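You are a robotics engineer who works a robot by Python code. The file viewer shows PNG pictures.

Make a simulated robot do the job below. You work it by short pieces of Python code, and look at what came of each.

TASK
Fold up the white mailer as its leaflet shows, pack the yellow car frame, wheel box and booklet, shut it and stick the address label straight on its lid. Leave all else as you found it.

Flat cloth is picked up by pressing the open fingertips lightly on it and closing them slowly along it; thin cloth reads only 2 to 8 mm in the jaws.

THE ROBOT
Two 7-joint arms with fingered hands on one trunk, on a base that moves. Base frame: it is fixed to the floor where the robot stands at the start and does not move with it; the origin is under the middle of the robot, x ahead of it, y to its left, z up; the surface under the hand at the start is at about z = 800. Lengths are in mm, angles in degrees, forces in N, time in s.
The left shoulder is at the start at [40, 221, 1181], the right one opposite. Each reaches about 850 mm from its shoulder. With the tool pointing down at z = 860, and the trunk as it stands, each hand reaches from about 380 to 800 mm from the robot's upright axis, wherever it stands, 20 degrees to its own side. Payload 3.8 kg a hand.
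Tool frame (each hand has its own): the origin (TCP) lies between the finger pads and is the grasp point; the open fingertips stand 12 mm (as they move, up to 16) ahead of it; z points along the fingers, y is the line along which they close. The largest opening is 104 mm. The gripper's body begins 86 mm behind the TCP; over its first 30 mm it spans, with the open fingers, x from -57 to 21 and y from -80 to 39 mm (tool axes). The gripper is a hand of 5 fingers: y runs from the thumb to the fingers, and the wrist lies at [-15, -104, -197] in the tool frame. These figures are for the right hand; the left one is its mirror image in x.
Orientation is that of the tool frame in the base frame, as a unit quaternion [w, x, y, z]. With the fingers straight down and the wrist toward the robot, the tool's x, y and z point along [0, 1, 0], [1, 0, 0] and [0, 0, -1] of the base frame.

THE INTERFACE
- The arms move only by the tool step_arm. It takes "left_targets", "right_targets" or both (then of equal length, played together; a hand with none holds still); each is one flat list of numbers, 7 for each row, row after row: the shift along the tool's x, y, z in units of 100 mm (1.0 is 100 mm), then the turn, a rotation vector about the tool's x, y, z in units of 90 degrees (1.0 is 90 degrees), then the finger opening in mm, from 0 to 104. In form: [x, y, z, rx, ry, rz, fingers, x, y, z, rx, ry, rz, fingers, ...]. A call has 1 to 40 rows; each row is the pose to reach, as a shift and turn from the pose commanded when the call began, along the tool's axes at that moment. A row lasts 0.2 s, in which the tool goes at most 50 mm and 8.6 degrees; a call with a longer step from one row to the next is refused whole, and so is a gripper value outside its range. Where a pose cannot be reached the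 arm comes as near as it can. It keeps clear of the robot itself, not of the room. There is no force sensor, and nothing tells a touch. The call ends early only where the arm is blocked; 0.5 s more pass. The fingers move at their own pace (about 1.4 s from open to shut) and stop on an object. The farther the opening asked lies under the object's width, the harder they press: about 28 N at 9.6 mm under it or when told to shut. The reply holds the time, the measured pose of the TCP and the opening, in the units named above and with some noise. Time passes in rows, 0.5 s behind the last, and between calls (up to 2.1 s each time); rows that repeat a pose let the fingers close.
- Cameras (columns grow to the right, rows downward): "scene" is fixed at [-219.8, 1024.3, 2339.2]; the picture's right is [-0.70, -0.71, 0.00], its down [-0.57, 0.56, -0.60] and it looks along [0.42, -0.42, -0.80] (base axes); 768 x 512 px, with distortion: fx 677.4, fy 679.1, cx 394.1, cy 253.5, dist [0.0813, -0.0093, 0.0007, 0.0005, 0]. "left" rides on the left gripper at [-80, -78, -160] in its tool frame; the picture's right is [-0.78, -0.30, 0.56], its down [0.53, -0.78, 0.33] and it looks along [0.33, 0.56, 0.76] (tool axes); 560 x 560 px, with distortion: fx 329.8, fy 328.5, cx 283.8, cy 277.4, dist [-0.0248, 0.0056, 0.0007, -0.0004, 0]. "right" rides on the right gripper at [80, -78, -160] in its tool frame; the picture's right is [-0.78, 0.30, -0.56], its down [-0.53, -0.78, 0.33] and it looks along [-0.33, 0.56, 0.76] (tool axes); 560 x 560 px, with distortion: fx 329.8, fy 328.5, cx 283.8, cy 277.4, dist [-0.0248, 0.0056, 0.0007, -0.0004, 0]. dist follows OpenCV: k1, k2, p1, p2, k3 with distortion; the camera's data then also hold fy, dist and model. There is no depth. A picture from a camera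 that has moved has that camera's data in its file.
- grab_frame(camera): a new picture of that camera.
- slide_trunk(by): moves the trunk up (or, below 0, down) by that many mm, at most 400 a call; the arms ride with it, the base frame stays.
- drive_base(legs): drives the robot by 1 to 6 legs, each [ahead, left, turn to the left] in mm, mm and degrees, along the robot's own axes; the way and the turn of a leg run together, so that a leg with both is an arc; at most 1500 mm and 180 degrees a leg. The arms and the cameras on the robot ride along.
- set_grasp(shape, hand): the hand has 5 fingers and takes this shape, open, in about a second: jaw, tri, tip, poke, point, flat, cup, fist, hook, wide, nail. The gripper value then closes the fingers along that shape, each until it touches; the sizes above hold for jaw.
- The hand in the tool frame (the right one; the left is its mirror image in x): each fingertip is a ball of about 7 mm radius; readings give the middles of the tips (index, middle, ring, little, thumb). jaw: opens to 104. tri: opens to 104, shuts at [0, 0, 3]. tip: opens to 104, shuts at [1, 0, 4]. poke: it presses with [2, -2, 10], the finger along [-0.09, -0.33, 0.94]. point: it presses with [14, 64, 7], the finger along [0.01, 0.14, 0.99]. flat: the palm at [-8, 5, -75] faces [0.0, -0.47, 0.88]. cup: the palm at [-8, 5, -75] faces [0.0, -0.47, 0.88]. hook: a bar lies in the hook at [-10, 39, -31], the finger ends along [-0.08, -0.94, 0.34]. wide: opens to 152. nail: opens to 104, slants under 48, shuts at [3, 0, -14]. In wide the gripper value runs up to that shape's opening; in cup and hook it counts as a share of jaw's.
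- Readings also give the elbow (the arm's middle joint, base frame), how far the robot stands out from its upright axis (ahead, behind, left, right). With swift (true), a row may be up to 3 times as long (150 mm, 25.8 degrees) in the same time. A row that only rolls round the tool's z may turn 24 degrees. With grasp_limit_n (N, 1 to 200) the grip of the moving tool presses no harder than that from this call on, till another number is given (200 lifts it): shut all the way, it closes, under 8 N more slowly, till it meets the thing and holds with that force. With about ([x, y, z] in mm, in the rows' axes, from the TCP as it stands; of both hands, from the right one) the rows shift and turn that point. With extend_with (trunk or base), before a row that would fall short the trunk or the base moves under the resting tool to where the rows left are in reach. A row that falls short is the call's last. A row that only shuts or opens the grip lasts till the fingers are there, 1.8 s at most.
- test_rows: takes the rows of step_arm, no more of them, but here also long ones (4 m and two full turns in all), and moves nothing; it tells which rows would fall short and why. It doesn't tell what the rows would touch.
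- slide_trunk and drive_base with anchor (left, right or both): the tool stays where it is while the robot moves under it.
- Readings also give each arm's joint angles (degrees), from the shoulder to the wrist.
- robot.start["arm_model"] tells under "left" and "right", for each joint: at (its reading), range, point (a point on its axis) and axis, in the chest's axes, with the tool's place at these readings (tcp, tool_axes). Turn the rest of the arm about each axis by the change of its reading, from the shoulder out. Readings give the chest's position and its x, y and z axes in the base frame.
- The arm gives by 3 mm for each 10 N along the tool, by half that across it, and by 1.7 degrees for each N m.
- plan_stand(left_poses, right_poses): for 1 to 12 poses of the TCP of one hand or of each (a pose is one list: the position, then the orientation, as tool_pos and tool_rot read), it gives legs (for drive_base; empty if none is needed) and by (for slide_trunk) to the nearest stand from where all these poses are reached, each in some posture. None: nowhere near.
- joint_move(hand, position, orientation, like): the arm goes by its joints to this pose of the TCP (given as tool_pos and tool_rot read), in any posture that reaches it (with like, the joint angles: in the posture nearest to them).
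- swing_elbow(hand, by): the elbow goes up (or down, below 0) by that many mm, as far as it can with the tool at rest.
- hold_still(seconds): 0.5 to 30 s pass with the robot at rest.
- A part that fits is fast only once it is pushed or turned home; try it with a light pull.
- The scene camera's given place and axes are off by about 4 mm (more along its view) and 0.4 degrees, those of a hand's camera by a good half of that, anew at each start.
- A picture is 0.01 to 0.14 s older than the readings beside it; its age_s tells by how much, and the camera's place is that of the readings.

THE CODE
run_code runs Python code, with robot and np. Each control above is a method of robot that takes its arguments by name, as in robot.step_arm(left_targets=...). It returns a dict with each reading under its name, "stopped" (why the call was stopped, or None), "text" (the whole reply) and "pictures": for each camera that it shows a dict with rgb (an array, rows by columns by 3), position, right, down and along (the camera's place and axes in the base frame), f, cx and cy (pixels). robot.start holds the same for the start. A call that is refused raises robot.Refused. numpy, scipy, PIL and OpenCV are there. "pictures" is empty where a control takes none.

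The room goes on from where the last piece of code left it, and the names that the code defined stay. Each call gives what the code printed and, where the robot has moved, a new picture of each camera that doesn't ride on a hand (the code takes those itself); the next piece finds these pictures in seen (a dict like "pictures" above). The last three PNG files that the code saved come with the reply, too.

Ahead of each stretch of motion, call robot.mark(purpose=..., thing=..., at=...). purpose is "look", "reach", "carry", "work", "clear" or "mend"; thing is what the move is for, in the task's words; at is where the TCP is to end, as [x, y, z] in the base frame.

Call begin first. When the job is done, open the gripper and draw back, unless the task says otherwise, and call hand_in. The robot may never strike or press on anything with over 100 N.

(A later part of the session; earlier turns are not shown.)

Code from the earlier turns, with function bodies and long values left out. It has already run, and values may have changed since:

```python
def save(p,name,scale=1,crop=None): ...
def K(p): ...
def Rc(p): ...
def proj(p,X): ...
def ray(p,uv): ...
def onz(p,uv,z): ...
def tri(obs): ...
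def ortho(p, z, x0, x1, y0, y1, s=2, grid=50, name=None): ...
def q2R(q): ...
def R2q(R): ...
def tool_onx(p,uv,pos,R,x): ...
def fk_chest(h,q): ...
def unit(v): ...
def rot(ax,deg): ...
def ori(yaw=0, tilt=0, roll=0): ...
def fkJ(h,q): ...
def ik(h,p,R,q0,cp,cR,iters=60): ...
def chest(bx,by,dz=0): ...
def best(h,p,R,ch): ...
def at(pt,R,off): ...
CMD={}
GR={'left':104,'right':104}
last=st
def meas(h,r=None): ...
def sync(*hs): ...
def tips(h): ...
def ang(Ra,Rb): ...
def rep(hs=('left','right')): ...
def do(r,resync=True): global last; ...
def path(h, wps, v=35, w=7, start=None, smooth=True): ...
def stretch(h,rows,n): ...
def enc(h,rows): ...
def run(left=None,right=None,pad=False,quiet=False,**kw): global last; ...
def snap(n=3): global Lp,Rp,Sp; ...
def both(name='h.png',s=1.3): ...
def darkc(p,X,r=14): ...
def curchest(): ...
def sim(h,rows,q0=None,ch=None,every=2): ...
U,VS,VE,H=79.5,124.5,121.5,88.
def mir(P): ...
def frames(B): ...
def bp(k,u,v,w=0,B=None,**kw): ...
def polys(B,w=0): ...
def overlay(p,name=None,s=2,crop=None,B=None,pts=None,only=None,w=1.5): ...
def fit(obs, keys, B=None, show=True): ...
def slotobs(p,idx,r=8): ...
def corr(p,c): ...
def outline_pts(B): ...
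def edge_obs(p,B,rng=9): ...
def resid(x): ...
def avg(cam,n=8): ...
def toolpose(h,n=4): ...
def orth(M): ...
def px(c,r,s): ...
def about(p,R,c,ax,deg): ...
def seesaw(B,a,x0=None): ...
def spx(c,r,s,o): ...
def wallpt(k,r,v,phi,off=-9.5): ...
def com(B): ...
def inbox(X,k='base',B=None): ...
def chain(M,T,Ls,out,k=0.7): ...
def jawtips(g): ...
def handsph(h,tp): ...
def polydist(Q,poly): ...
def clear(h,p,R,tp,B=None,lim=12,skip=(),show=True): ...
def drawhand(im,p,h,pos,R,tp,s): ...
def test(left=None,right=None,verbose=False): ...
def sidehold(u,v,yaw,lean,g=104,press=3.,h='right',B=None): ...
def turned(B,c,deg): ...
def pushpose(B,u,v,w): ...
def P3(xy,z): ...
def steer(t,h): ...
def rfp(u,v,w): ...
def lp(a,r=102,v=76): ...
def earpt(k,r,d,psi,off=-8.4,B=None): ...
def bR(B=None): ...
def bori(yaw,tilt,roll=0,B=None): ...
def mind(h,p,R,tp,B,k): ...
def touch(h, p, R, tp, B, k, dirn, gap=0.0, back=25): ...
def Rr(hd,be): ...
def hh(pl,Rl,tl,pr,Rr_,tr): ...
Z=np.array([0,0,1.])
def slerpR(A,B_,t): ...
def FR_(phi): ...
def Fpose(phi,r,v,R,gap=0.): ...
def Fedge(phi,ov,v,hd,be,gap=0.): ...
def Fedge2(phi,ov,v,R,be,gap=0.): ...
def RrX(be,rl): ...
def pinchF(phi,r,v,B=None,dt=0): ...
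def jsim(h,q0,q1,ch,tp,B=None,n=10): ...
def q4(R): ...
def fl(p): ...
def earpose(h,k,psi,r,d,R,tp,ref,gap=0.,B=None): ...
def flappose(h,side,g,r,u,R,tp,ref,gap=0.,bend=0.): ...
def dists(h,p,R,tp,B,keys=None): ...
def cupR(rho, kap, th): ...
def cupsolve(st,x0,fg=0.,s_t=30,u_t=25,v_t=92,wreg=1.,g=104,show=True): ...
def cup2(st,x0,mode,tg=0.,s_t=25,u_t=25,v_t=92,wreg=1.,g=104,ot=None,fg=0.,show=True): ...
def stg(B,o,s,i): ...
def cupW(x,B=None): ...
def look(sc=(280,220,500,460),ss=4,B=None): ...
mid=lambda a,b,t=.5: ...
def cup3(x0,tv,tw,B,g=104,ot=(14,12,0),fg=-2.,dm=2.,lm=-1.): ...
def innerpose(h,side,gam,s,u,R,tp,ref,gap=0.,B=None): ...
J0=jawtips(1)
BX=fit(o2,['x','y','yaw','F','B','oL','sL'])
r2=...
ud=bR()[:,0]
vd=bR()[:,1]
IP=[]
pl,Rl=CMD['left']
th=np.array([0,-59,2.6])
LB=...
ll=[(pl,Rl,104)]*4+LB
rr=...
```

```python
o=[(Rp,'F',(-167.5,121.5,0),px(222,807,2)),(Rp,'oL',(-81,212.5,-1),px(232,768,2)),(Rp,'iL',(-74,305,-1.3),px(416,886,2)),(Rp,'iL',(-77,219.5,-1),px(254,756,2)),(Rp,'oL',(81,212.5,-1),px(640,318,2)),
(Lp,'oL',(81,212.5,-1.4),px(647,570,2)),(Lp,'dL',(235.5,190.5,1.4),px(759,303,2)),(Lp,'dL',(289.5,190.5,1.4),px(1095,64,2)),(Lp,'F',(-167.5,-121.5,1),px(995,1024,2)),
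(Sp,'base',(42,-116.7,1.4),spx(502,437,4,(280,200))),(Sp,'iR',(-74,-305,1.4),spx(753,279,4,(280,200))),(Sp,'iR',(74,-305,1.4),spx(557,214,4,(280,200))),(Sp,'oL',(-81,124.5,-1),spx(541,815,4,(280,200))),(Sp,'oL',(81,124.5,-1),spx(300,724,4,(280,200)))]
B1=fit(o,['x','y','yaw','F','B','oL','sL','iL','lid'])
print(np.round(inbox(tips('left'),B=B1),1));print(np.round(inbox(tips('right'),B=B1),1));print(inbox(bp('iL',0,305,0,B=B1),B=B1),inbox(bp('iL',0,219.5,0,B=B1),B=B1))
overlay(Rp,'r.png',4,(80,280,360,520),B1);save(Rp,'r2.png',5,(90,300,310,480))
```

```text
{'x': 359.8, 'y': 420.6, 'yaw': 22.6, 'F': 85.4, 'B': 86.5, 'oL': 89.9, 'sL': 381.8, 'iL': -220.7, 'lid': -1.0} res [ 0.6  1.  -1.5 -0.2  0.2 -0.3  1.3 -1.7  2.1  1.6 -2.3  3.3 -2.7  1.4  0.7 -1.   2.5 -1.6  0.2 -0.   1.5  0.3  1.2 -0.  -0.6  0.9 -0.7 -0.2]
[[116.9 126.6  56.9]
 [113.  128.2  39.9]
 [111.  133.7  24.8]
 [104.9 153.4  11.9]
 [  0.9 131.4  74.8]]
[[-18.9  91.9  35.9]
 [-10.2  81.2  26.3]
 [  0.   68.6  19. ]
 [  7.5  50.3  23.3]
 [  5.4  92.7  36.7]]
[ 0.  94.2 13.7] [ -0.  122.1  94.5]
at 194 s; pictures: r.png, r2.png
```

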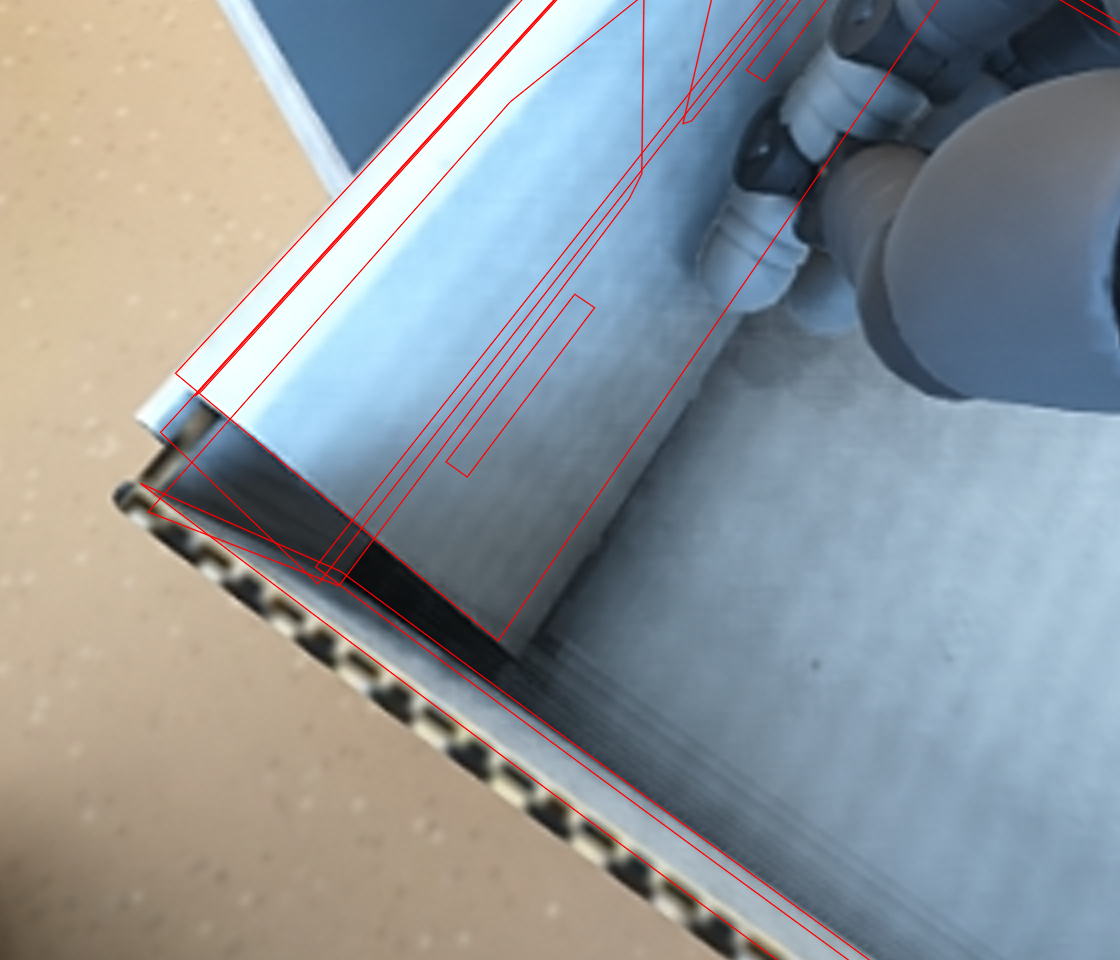

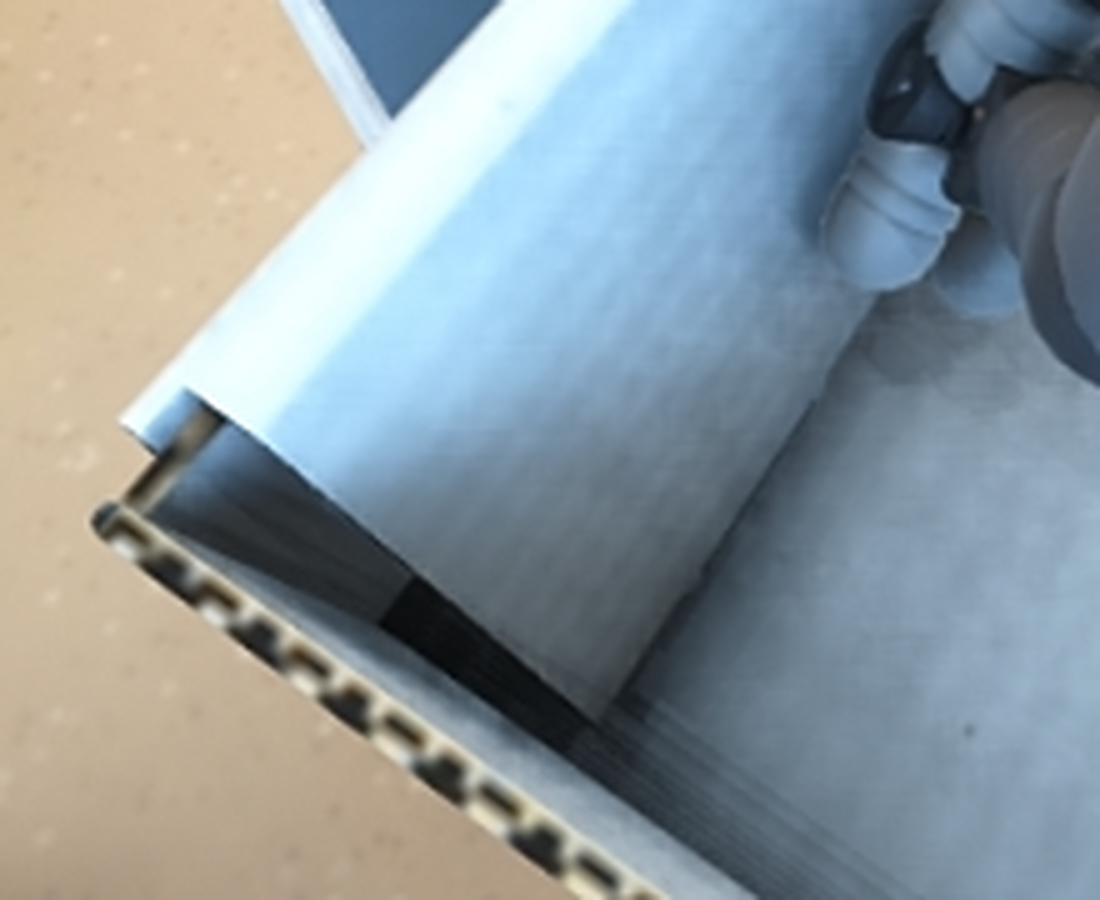

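```python
BX.update({k:B1[k] for k in('x','y','yaw','F','B')},oL=90,sL=95,iL=68);ud=bR()[:,0];vd=bR()[:,1]
pl,Rl=CMD['left'];pr,Rr0=CMD['right']
run([(pl-vd*d,Rl,104) for d in (2,4,6,8,9)],[(pr+vd*d+Z*d*.15,Rr0,1) for d in (3,6,9,12,13)])
print(np.round(inbox(tips('left')),1));print(np.round(inbox(tips('right')),1))
snap();overlay(Sp,'s.png',4,(280,200,500,440),BX);save(Rp,'r.png',2);save(Rp,'r2.png',5,(90,300,310,480))
```

```text
t 197.6 stopped None base [-228.5, 434.5, 0.4] chest [-227.6, 433.1, 1183.5]
  left [364.4 556.7 866.4] dev [-6.7  5.4  4.1] 1.4deg open 91.9 q [ 44.  51. -69.  88.  78.  10.  79.] elb [ -58.  864. 1024.]
  right [311.5 512.6 834.1] dev [ 2.6 -8.   1.5] 0.4deg open 0.0 q [ 48.  12. -46.  75.  58. -59.   8.] elb [ 23. 177. 981.]
[[115.3 118.4  58.3]
 [111.5 120.2  41.3]
 [109.5 125.7  26.3]
 [103.5 145.4  13.4]
 [ -0.6 124.1  78.2]]
[[-18.9 104.2  38.3]
 [-12.3  91.7  29.1]
 [  0.1  80.6  20.6]
 [  7.5  62.2  24.9]
 [  7.1 102.1  36.9]]
at 198 s; pictures: scene, s.png, r.png, r2.png
```

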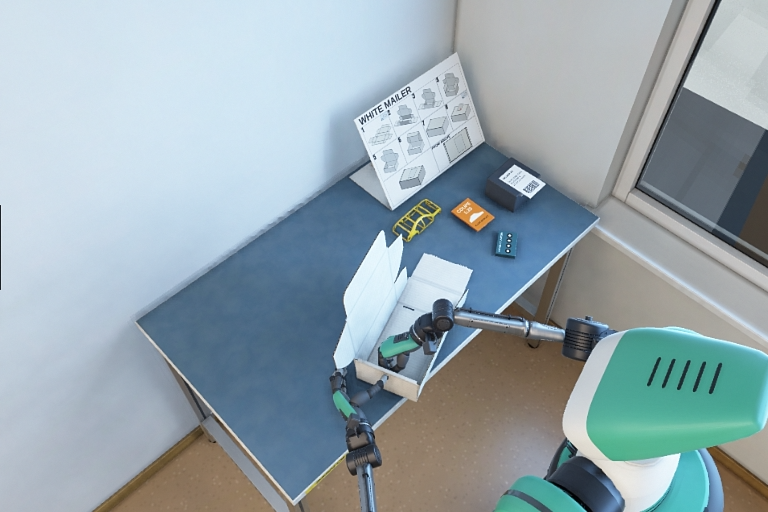

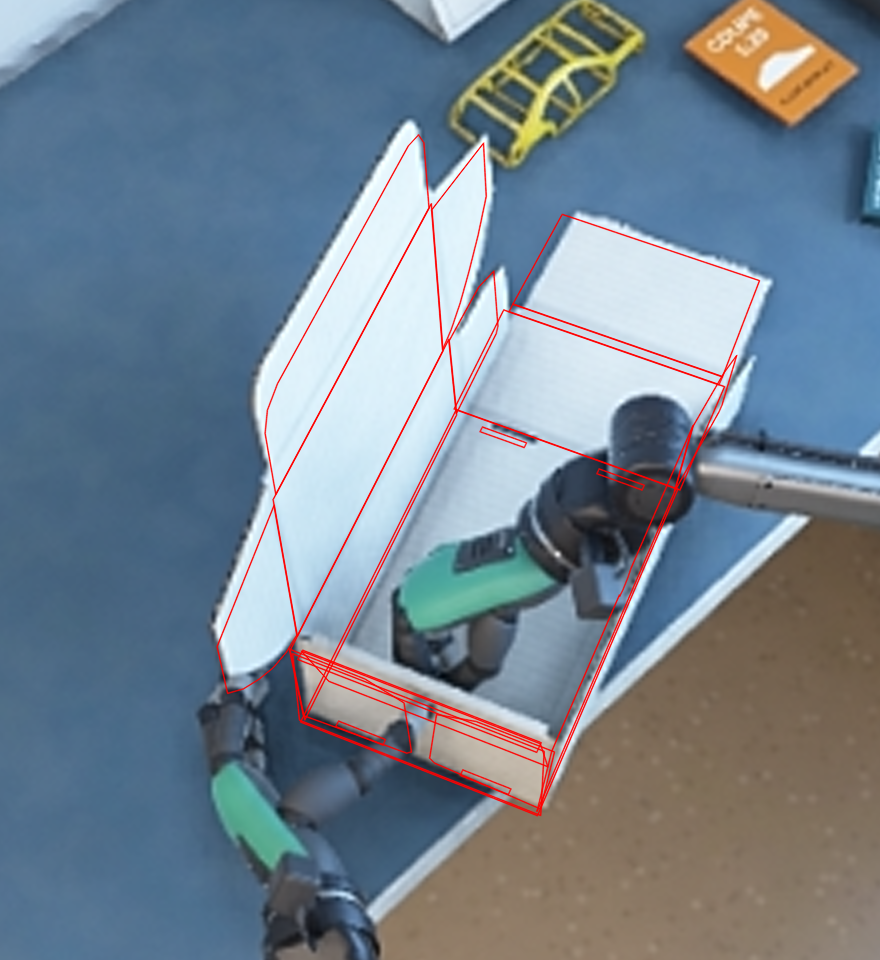

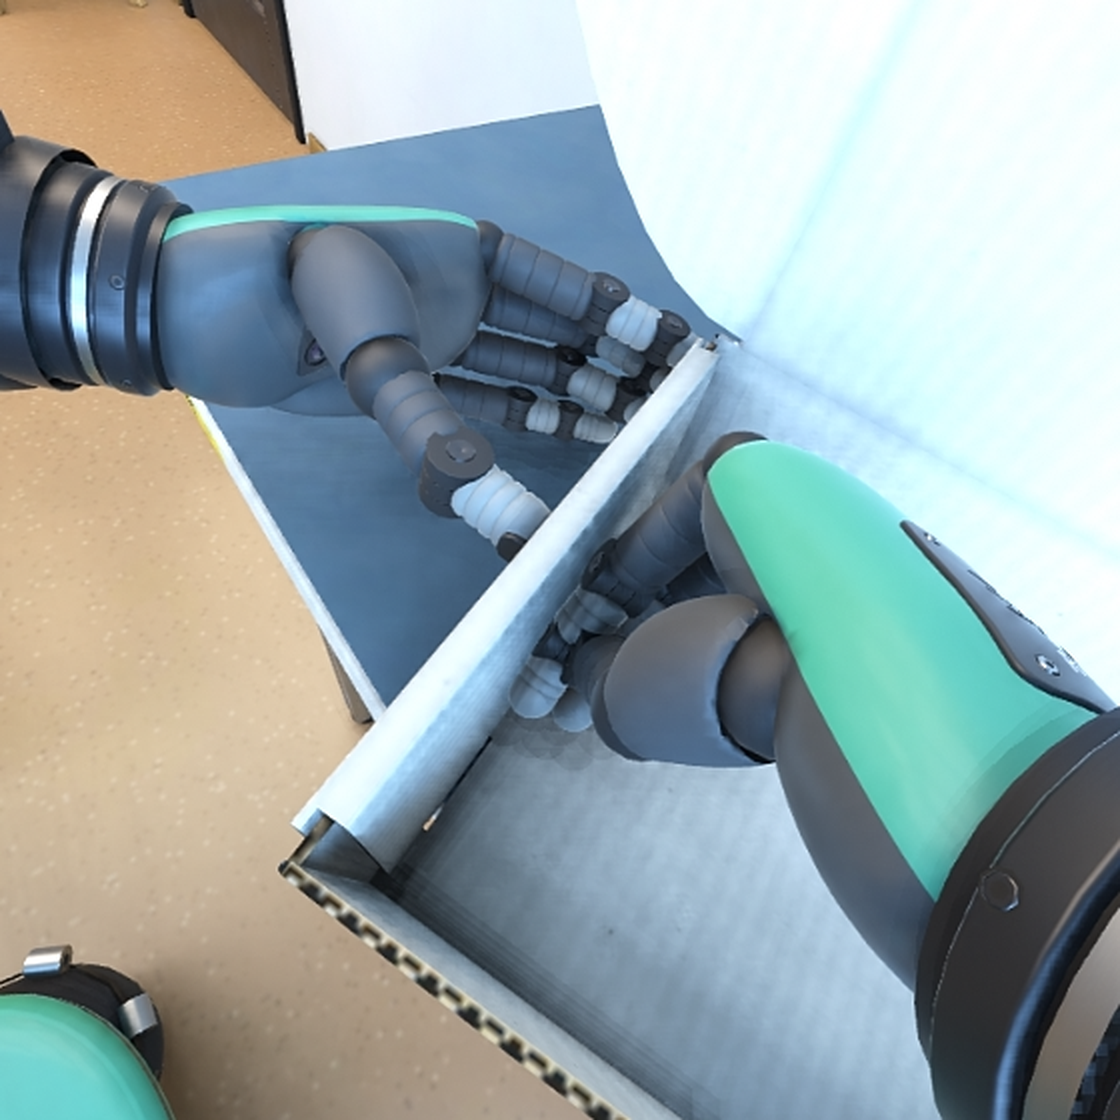

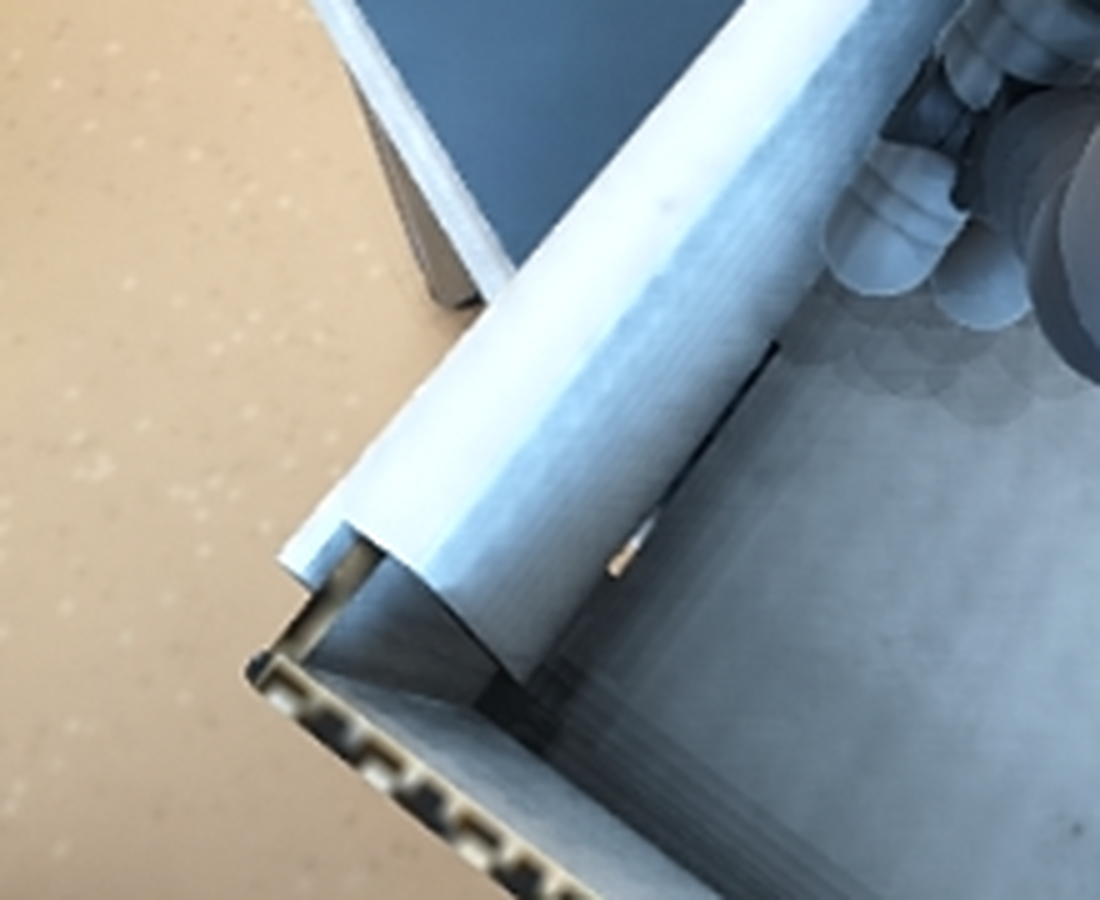

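```python
pl,Rl=CMD['left'];pr,Rr0=CMD['right']
robot.mark(purpose='clear',thing='left side wall of the white mailer',at=fl(pr-vd*28))
run([(pl+vd*d,Rl,104) for d in (4,9,13,17,19)],[(pr-vd*d+Z*d*.15,Rr0,1) for d in (4,9,15,24,30)])
print(np.round(inbox(tips('left')),1));print(np.round(inbox(tips('right')),1))
snap();overlay(Sp,'s.png',4,(280,200,500,440),BX);save(Rp,'r.png',2);save(Lp,'l.png',2)
```

```text
t 200.2 stopped None base [-228.5, 434.5, 0.4] chest [-227.2, 433.1, 1183.5]
  left [363.9 568.7 862.6] dev [ 0.1 -0.2  0.3] 0.3deg open 101.3 q [ 43.  52. -68.  88.  79.  11.  78.] elb [ -61.  868. 1022.]
  right [317.7 493.7 838.3] dev [-2.7  0.8  1.2] 0.2deg open 0.0 q [ 48.  14. -45.  75.  61. -60.   6.] elb [ 23. 165. 984.]
[[119.6 131.3  54.6]
 [115.7 132.9  37.6]
 [113.6 138.3  22.5]
 [107.1 157.9   9.6]
 [  2.3 133.8  73.4]]
[[-16.3  86.   40.5]
 [-13.2  71.8  32.4]
 [ -1.3  60.8  24.7]
 [  6.2  42.5  29. ]
 [  6.1  83.6  41.6]]
at 200 s; pictures: scene, s.png, r.png, l.png
```

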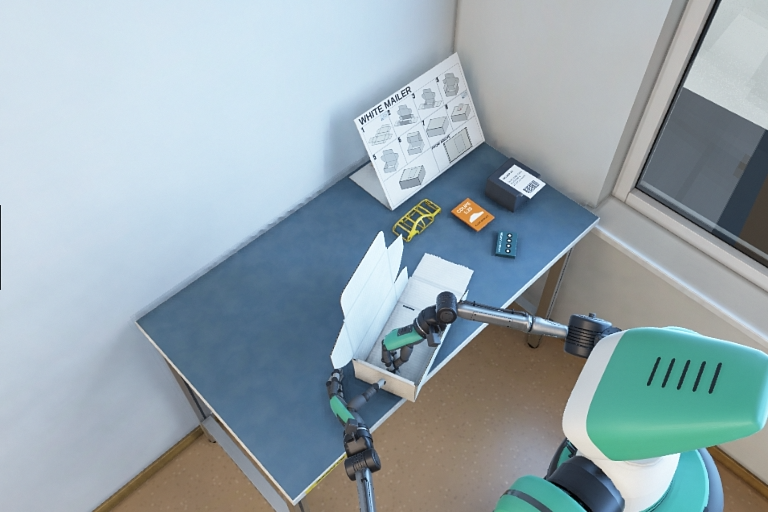

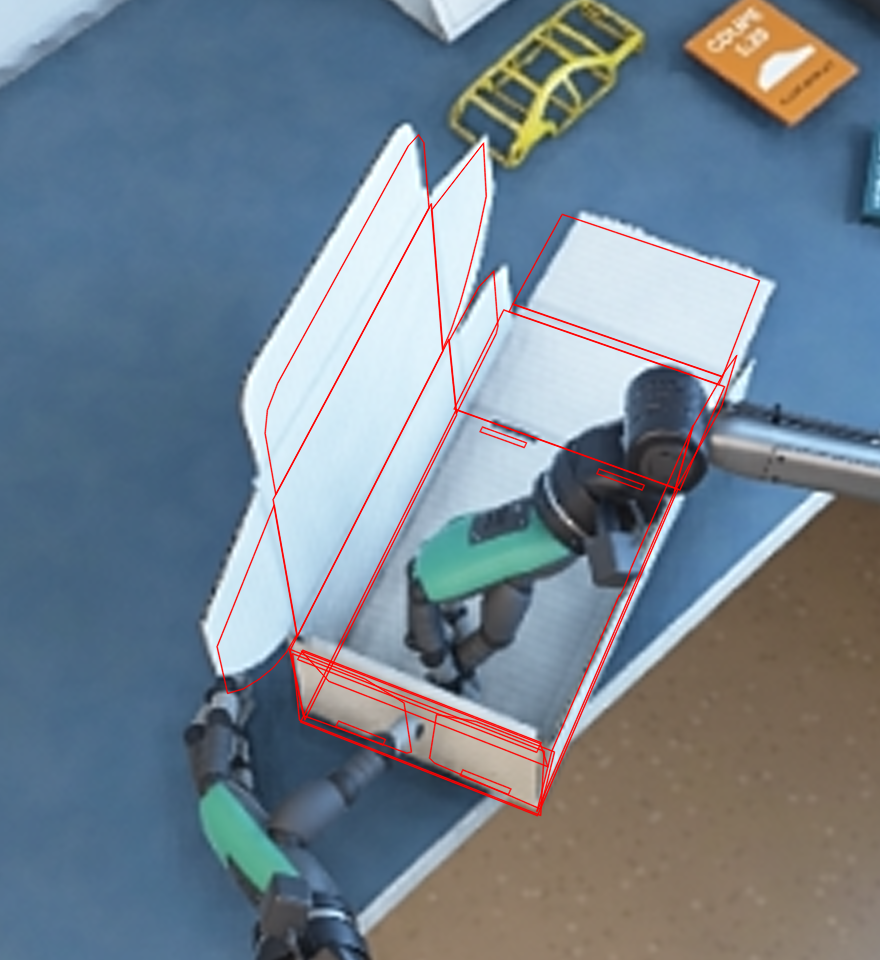

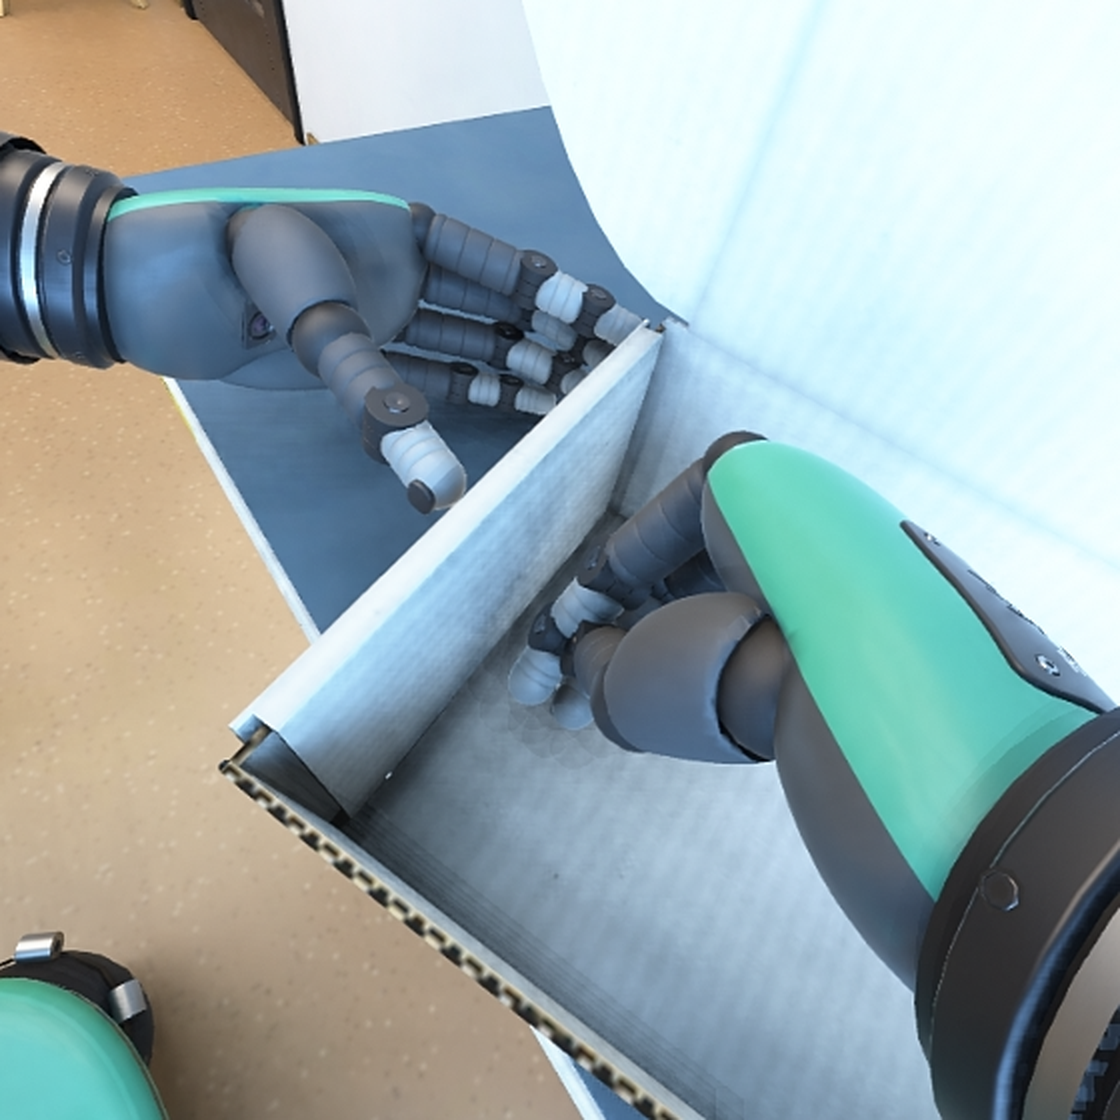

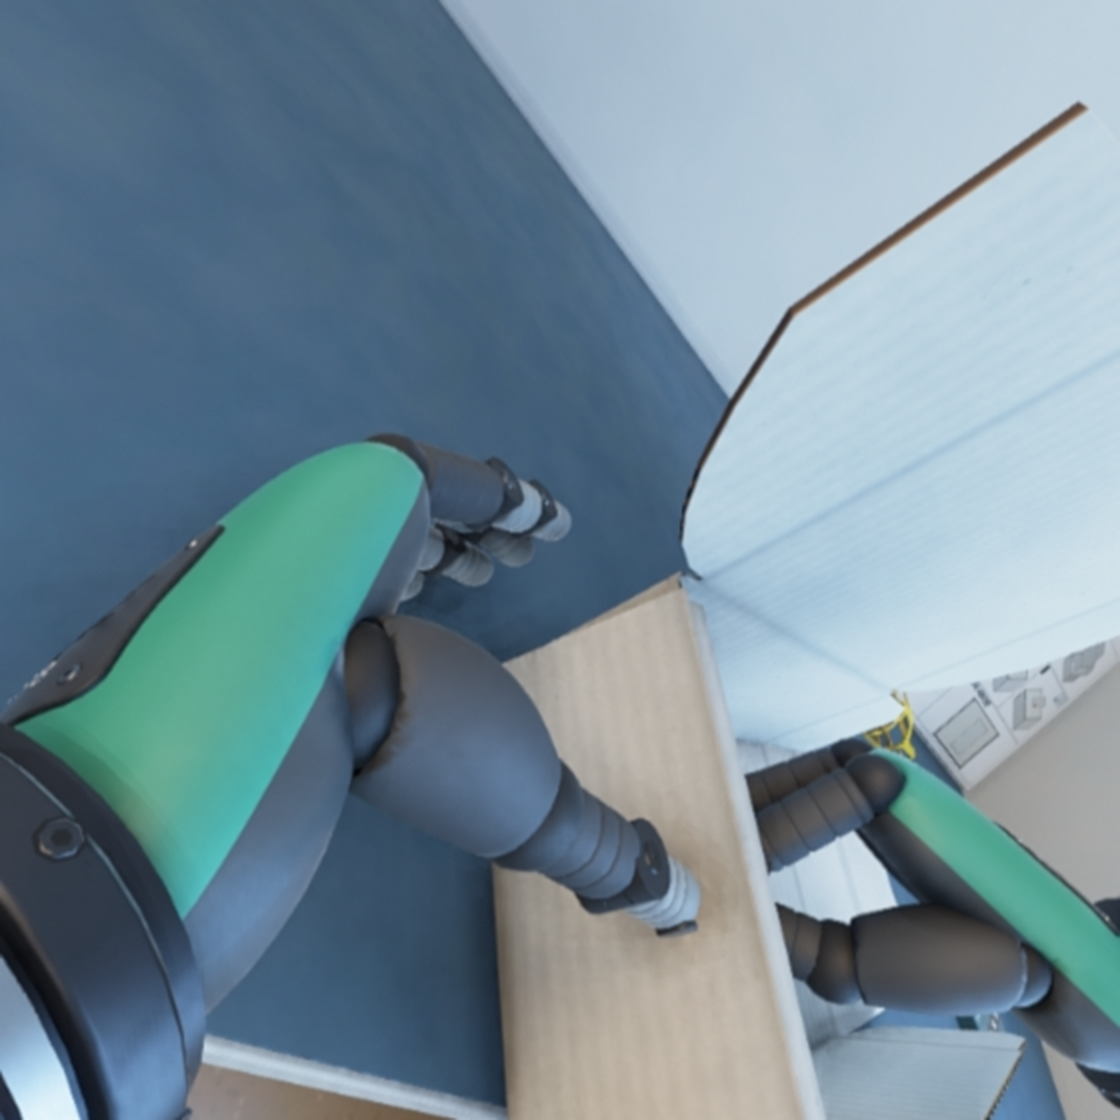

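```python
o=[(Rp,'F',(-167.5,121.5,0),px(224,767,2)),(Rp,'oL',(-81,212.5,-1),px(230,725,2)),(Rp,'iL',(-74,305,-1.3),px(347,818,2)),(Rp,'oL',(81,212.5,-1),px(644,320,2)),(Rp,'B',(167.5,121.5,0),px(664,318,2)),
(Lp,'oL',(81,212.5,-1.4),px(679,583,2)),(Lp,'dL',(235.5,190.5,1.4),px(792,313,2)),(Lp,'dL',(289.5,190.5,1.4),px(1085,108,2)),(Lp,'F',(-167.5,-121.5,1),px(1022,1038,2)),
(Sp,'base',(42,-116.7,1.4),spx(515,431,4,(280,200))),(Sp,'iR',(-74,-305,1.4),spx(777,284,4,(280,200))),(Sp,'iR',(74,-305,1.4),spx(582,212,4,(280,200))),(Sp,'oL',(-81,124.5,-1),spx(540,808,4,(280,200))),(Sp,'oL',(81,124.5,-1),spx(300,712,4,(280,200))),(Sp,'dR',(289.5,-190.5,0),spx(487,135,4,(280,200))),(Sp,'eFR',(-148.5,-195.5,0),spx(754,361,4,(280,200)))]
BX.update(sL=90,iL=90,eFL=90,eBL=90,oL=90)
BX=fit(o,['x','y','yaw','F','B','lid','eFR']);ud=bR()[:,0];vd=bR()[:,1]
overlay(Sp,'s.png',4,(280,200,500,440),BX)
# left: to the pinch on the front wall
RA=bori(0,90-BX['F'],-20);pA=bp('F',-(U+60),50,0)
pl,Rl=CMD['left'];print(inbox(pl))
Lw=[(pl+vd*25-ud*45+Z*12,Rl),(bp('base',-60,175,125),slerpR(Rl,RA,.45)),(bp('base',-88,95,140),slerpR(Rl,RA,.85)),(pA-RA[:,2]*62,RA)]
ll=path('left',Lw,v=32,w=8)
for a in ll: print(inbox(a[0]).round(),clear('left',a[0],a[1],jawtips(104),show=False,lim=15))
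sim('left',ll+path('left',[(pA,RA)],start=ll[-1][:2]),every=2);test(ll)
```

```text
{'x': 360.7, 'y': 414.3, 'yaw': 20.8, 'F': 85.9, 'B': 85.8, 'lid': -1.8, 'eFR': -8.0} res [ 1.8 -1.3  1.1  2.8  1.6 -0.2  1.7  1.1  0.7  1.7 -3.2  1.1 -3.3  1.5  3.5 -4.3 -2.2  5.9 -0.2 -0.1 -0.3 -0.7 -0.3 -0.4 -0.7  1.  -0.  -0.5 -0.5 -0.8  0.4
 -0.7]
[ 57.7 143.5  61. ]
[ 30. 159.  68.] {'table': ('little2', 10)}
[  6. 169.  78.] {}
[-13. 171.  92.] {}
[-33. 173. 105.] {}
[-52. 174. 119.] {}
[-65. 161. 128.] {}
[-73. 137. 132.] {}
[-82. 113. 137.] {}
[-88.  90. 136.] {}
[-88.  71. 118.] {}
   0 p [333. 573. 870.] e0 m48 [ 35.  56. -61.  96.  86.  11.  67.] elb [ -90.  882. 1023.] wr [164. 718. 894.]
   2 p [288. 569. 893.] e0 m24 [ 52.  69. -82. 113. 140.  18.  16.] elb [ -92.  916. 1089.] wr [122. 709. 949.]
   4 p [250. 559. 921.] e28 m0 [ 106.   69. -132.  129.  164.   32.   -8.] elb [ -67.  921. 1180.] wr [  90.  680. 1020.]
   5 p [243. 542. 929.] e113 m0 [ 127.   55. -147.  134.  164.   41.   -3.] elb [ -24.  886. 1251.] wr [  88.  639. 1065.]
   6 p [244. 516. 933.] e204 m0 [ 134.   40. -147.  137.  164.   48.   -1.] elb [   7.  833. 1304.] wr [  74.  589. 1093.]
   7 p [244. 491. 938.] e263 m0 [ 140.   26. -147.  139.  164.   52.    1.] elb [  22.  770. 1348.] wr [  56.  553. 1102.]
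   8 p [246. 467. 937.] e320 m0 [ 148.    7. -147.  139.  164.   50.   10.] elb [   9.  676. 1395.] wr [  38.  520. 1106.]
   9 p [253. 450. 919.] e252 m0 [ 169.  -23. -147.  129.  164.   25.   62.] elb [ -88.  526. 1423.] wr [  66.  461. 1139.]
   10 p [259. 440. 890.] e267 m0 [ 169.  -23. -147.  124.  164.   21.   78.] elb [ -89.  526. 1423.] wr [  83.  445. 1154.]
   11 p [265. 431. 861.] e300 m0 [ 165.  -23. -147.  122.  164.   25.   74.] elb [ -71.  526. 1415.] wr [  87.  439. 1140.]
left 10 rows: every row is in reach
at 200 s; pictures: scene, s.png
```

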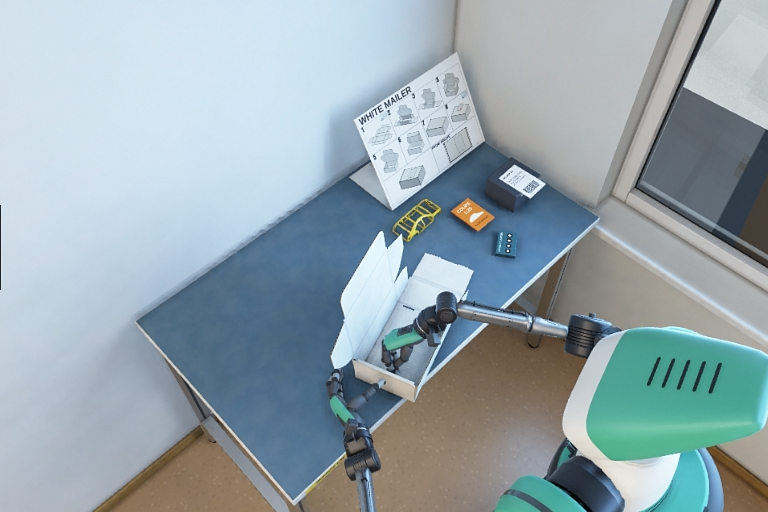

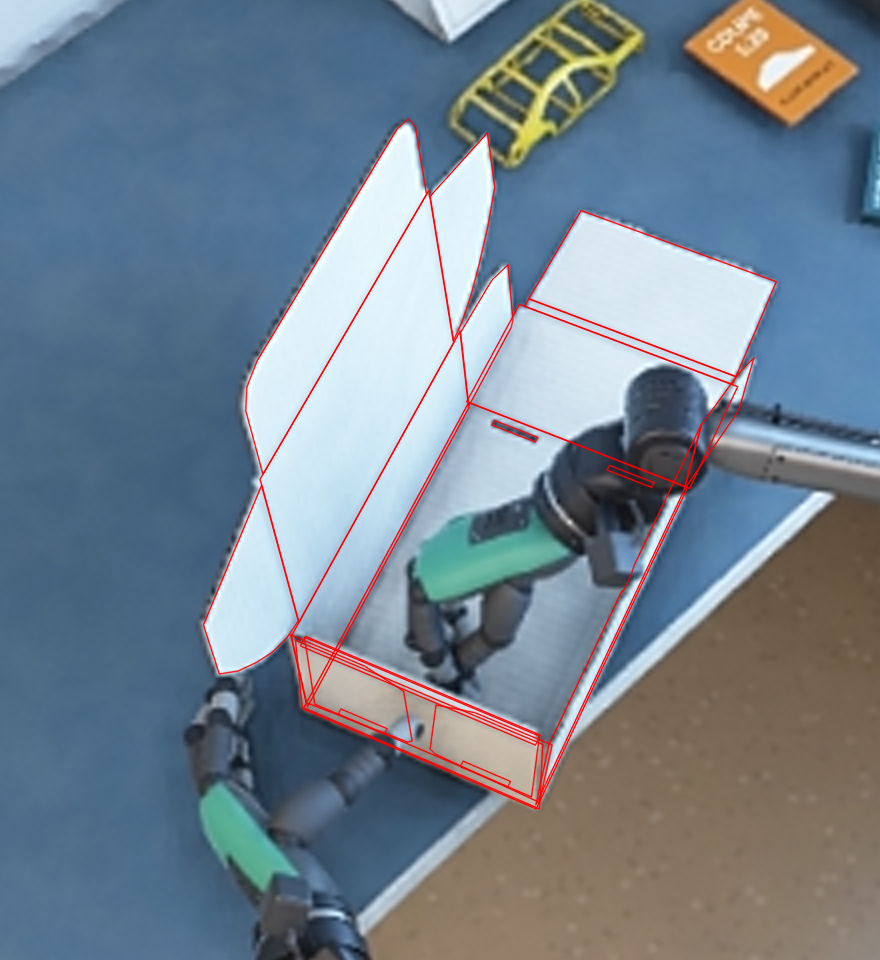

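```python
l2=path('left',[(pA,RA)],start=ll[-1][:2],v=22)
test(ll+l2,verbose=True)
print(best('left',pA,RA,curchest())[:3])
def earR(k,psi,r,d,R,g,ref=0,gap=0.,B=None):
    tp=jawtips(g);p,R,nm,x=earpose('right',k,psi,r,d,R,tp,ref,gap,B);return p,R,nm,x,tp
ER=[]
for psi,g,rl,r,d in ((-8,70,10,58,40),(10,70,10,58,46),(30,72,12,58,52),(52,76,14,58,54),(75,80,18,58,54),(97,80,22,58,54),(118,74,22,58,54),(138,56,20,58,53),(155,34,18,58,52),(168,16,16,58,52)):
    p,R,nm,x,tp=earR('eFR',psi,r,d,bori(0,4,rl),g);ER.append((p,R,g));B={**BX,'eFR':psi}
    print(psi,inbox(p).round(),nm,x.round(),clear('right',p,R,tp,B,show=False,skip=('eFR',)),hh(pA,RA,jawtips(3),p,R,tp))
pr,Rr0=CMD['right']
rr=path('right',[(pr+Z*50-vd*22,Rr0,30),(bp('base',-25,-10,135),bori(8,2,20),50),(bp('base',-125,-130,130),bori(2,4,12),70),(ER[0][0]-ud*16+Z*35,ER[0][1],70),(ER[0][0]-ud*12,ER[0][1],70)],v=34)
for a in rr: print(inbox(a[0]).round(),clear('right',a[0],a[1],jawtips(a[2]),show=False))
test(right=rr+ER);sim('right',rr+ER,every=3)
```

```text
left 13 rows: every row is in reach
left fingertips at the last pose, as now bent (base frame): [[321.0, 448.0, 865.0], [316.0, 463.0, 859.0], [311.0, 478.0, 856.0], [300.0, 497.0, 868.0], [210.0, 409.0, 857.0]]
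(array([ 30.4,  16.4, -48.9, 112.1,  -4.8, -85.8,  79.2]), np.float64(6.927791673660977e-14), np.float64(29.187770132934432))
-8 [-156. -164.   56.] ring2 [-104. -194.   69.] {} (106, 'camera', 'camera')
10 [-134. -176.   58.] index2 [ -86. -173.   81.] {} (108, 'camera', 'camera')
30 [-113. -179.   59.] index2 [ -64. -176.   76.] {} (112, 'camera', 'camera')
52 [ -93. -169.   60.] index2 [ -43. -166.   77.] {} (105, 'camera', 'camera')
75 [ -81. -150.   60.] index3 [ -34. -144.   61.] {} (98, 'camera', 'camera')
97 [ -77. -129.   60.] index3 [ -29. -123.   62.] {} (91, 'camera', 'camera')
118 [ -77. -110.   60.] index3 [ -32. -104.   62.] {} (71, 'camera', 'camera')
138 [-78. -94.  60.] index3 [-42. -88.  61.] {} (49, 'camera', 'camera')
155 [ -28. -108.   64.] thumb2 [ -70. -113.   89.] {'F': ('thumb2', 5)} (71, 'camera', 'camera')
168 [-34. -89.  64.] thumb2 [-69. -93.  88.] {'F': ('thumb2', 5)} (46, 'camera', 'camera')
[-10.  74.  67.] {}
[-12.  55.  93.] {}
[-18.  27. 111.] {}
[-23.  -1. 129.] {}
[-40. -28. 134.] {}
[-62. -54. 133.] {}
[-84. -80. 132.] {}
[-105. -106.  131.] {}
[-127. -132.  128.] {}
[-150. -148.  109.] {}
[-172. -164.   90.] {}
[-168. -164.   56.] {'eFR': ('ring2', 12)}
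right 22 rows: every row is in reach
   0 p [325. 480. 868.] e0 m41 [ 53.  18. -48.  77.  66. -61.   8.] elb [  37.  145. 1000.] wr [ 302.  337. 1039.]
   3 p [339. 405. 931.] e0 m54 [ 61.  34. -54.  90.  68. -61.  21.] elb [  35.   72. 1046.] wr [ 284.  278. 1107.]
   6 p [311. 310. 933.] e0 m39 [ 58.  53. -54. 105.  69. -57.  25.] elb [ -19.   -4. 1073.] wr [ 235.  202. 1114.]
   9 p [273. 223. 911.] e0 m29 [ 50.  71. -53. 115.  69. -47.  24.] elb [ -89.  -55. 1106.] wr [ 182.  132. 1094.]
   12 p [273. 206. 857.] e0 m33 [ 44.  70. -55. 111.  65. -41.  23.] elb [ -96.  -54. 1095.] wr [ 179.  119. 1041.]
   15 p [334. 224. 861.] e0 m48 [ 51.  58. -54.  96.  72. -45.  14.] elb [ -49.  -22. 1067.] wr [ 245.  125. 1042.]
   18 p [328. 285. 862.] e0 m48 [ 51.  53. -56.  96.  73. -43.  19.] elb [ -34.   -5. 1054.] wr [ 248.  163. 1032.]
   21 p [360. 319. 865.] e0 m54 [ 58.  44. -61.  90.  63. -47.  25.] elb [   3.   28. 1052.] wr [ 274.  215. 1043.]
at 200 s; pictures: scene
```

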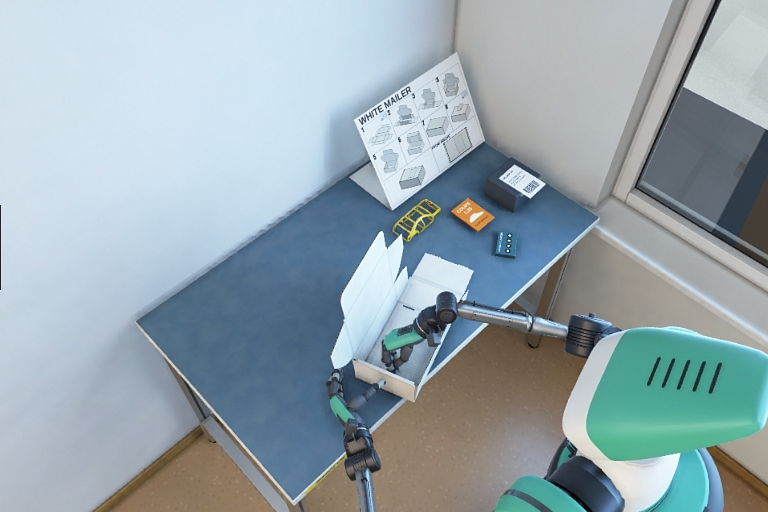

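```python
print([hh(a[0],a[1],jawtips(104),b[0],b[1],jawtips(b[2]))[0] for a,b in zip(ll,rr)])
L=[CMD['left']+(104,)]*2+ll
if test(L,rr):
    robot.mark(purpose='reach',thing='front wall and right front ear of the white mailer',at=fl(rr[-1][0]))
    ok=run(L,rr,pad=True)
    if ok:
        do(robot.set_grasp(shape='tri',hand='left'),False);GR['left']=104
        print(last['left_fingertips']);print(np.round(inbox(tips('left')),1));print(np.round(inbox(tips('right')),1))
    look((280,200,520,440))
```

```text
[63, 95, 120, 149, 175, 188, 190, 162, 135, 111]
left 12 rows: every row is in reach
right 12 rows: every row is in reach
t 202.8 stopped None base [-228.5, 434.5, 0.4] chest [-227.4, 431.9, 1184.4]
  left [251.7 559.4 921.1] dev [ -1.3 109.8   1.8] 39.7deg open 101.3 q [ 118.   63. -147.  128.  164.   33.    5.] elb [ -46.  908. 1212.]
  right [299.1 277.7 933.5] dev [37.5 76.2 76.2] 5.0deg open 71.7 q [ 39.  48. -30. 109.  61. -67.  18.] elb [ -51.    8. 1019.]
[[-9.2, 58.3, 3.2], [8.9, 58.0, 2.9], [25.2, -7.5, -49.8], [36.3, -9.4, -55.5], [0.5, -59.7, 2.0]]
[[   8.2  170.5  119.8]
 [   5.7  180.1  104.6]
 [ -61.3  229.4  124.9]
 [ -64.5  239.9  118.7]
 [-110.2  169.2  124.4]]
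[[ -66.   -98.8  130.8]
 [ -64.  -115.9  126.4]
 [ -63.2 -132.   125.2]
 [ -63.5 -149.3  134.9]
 [-150.3 -108.   125.4]]
at 204 s; pictures: scene, s.png, l.png, r.png
```

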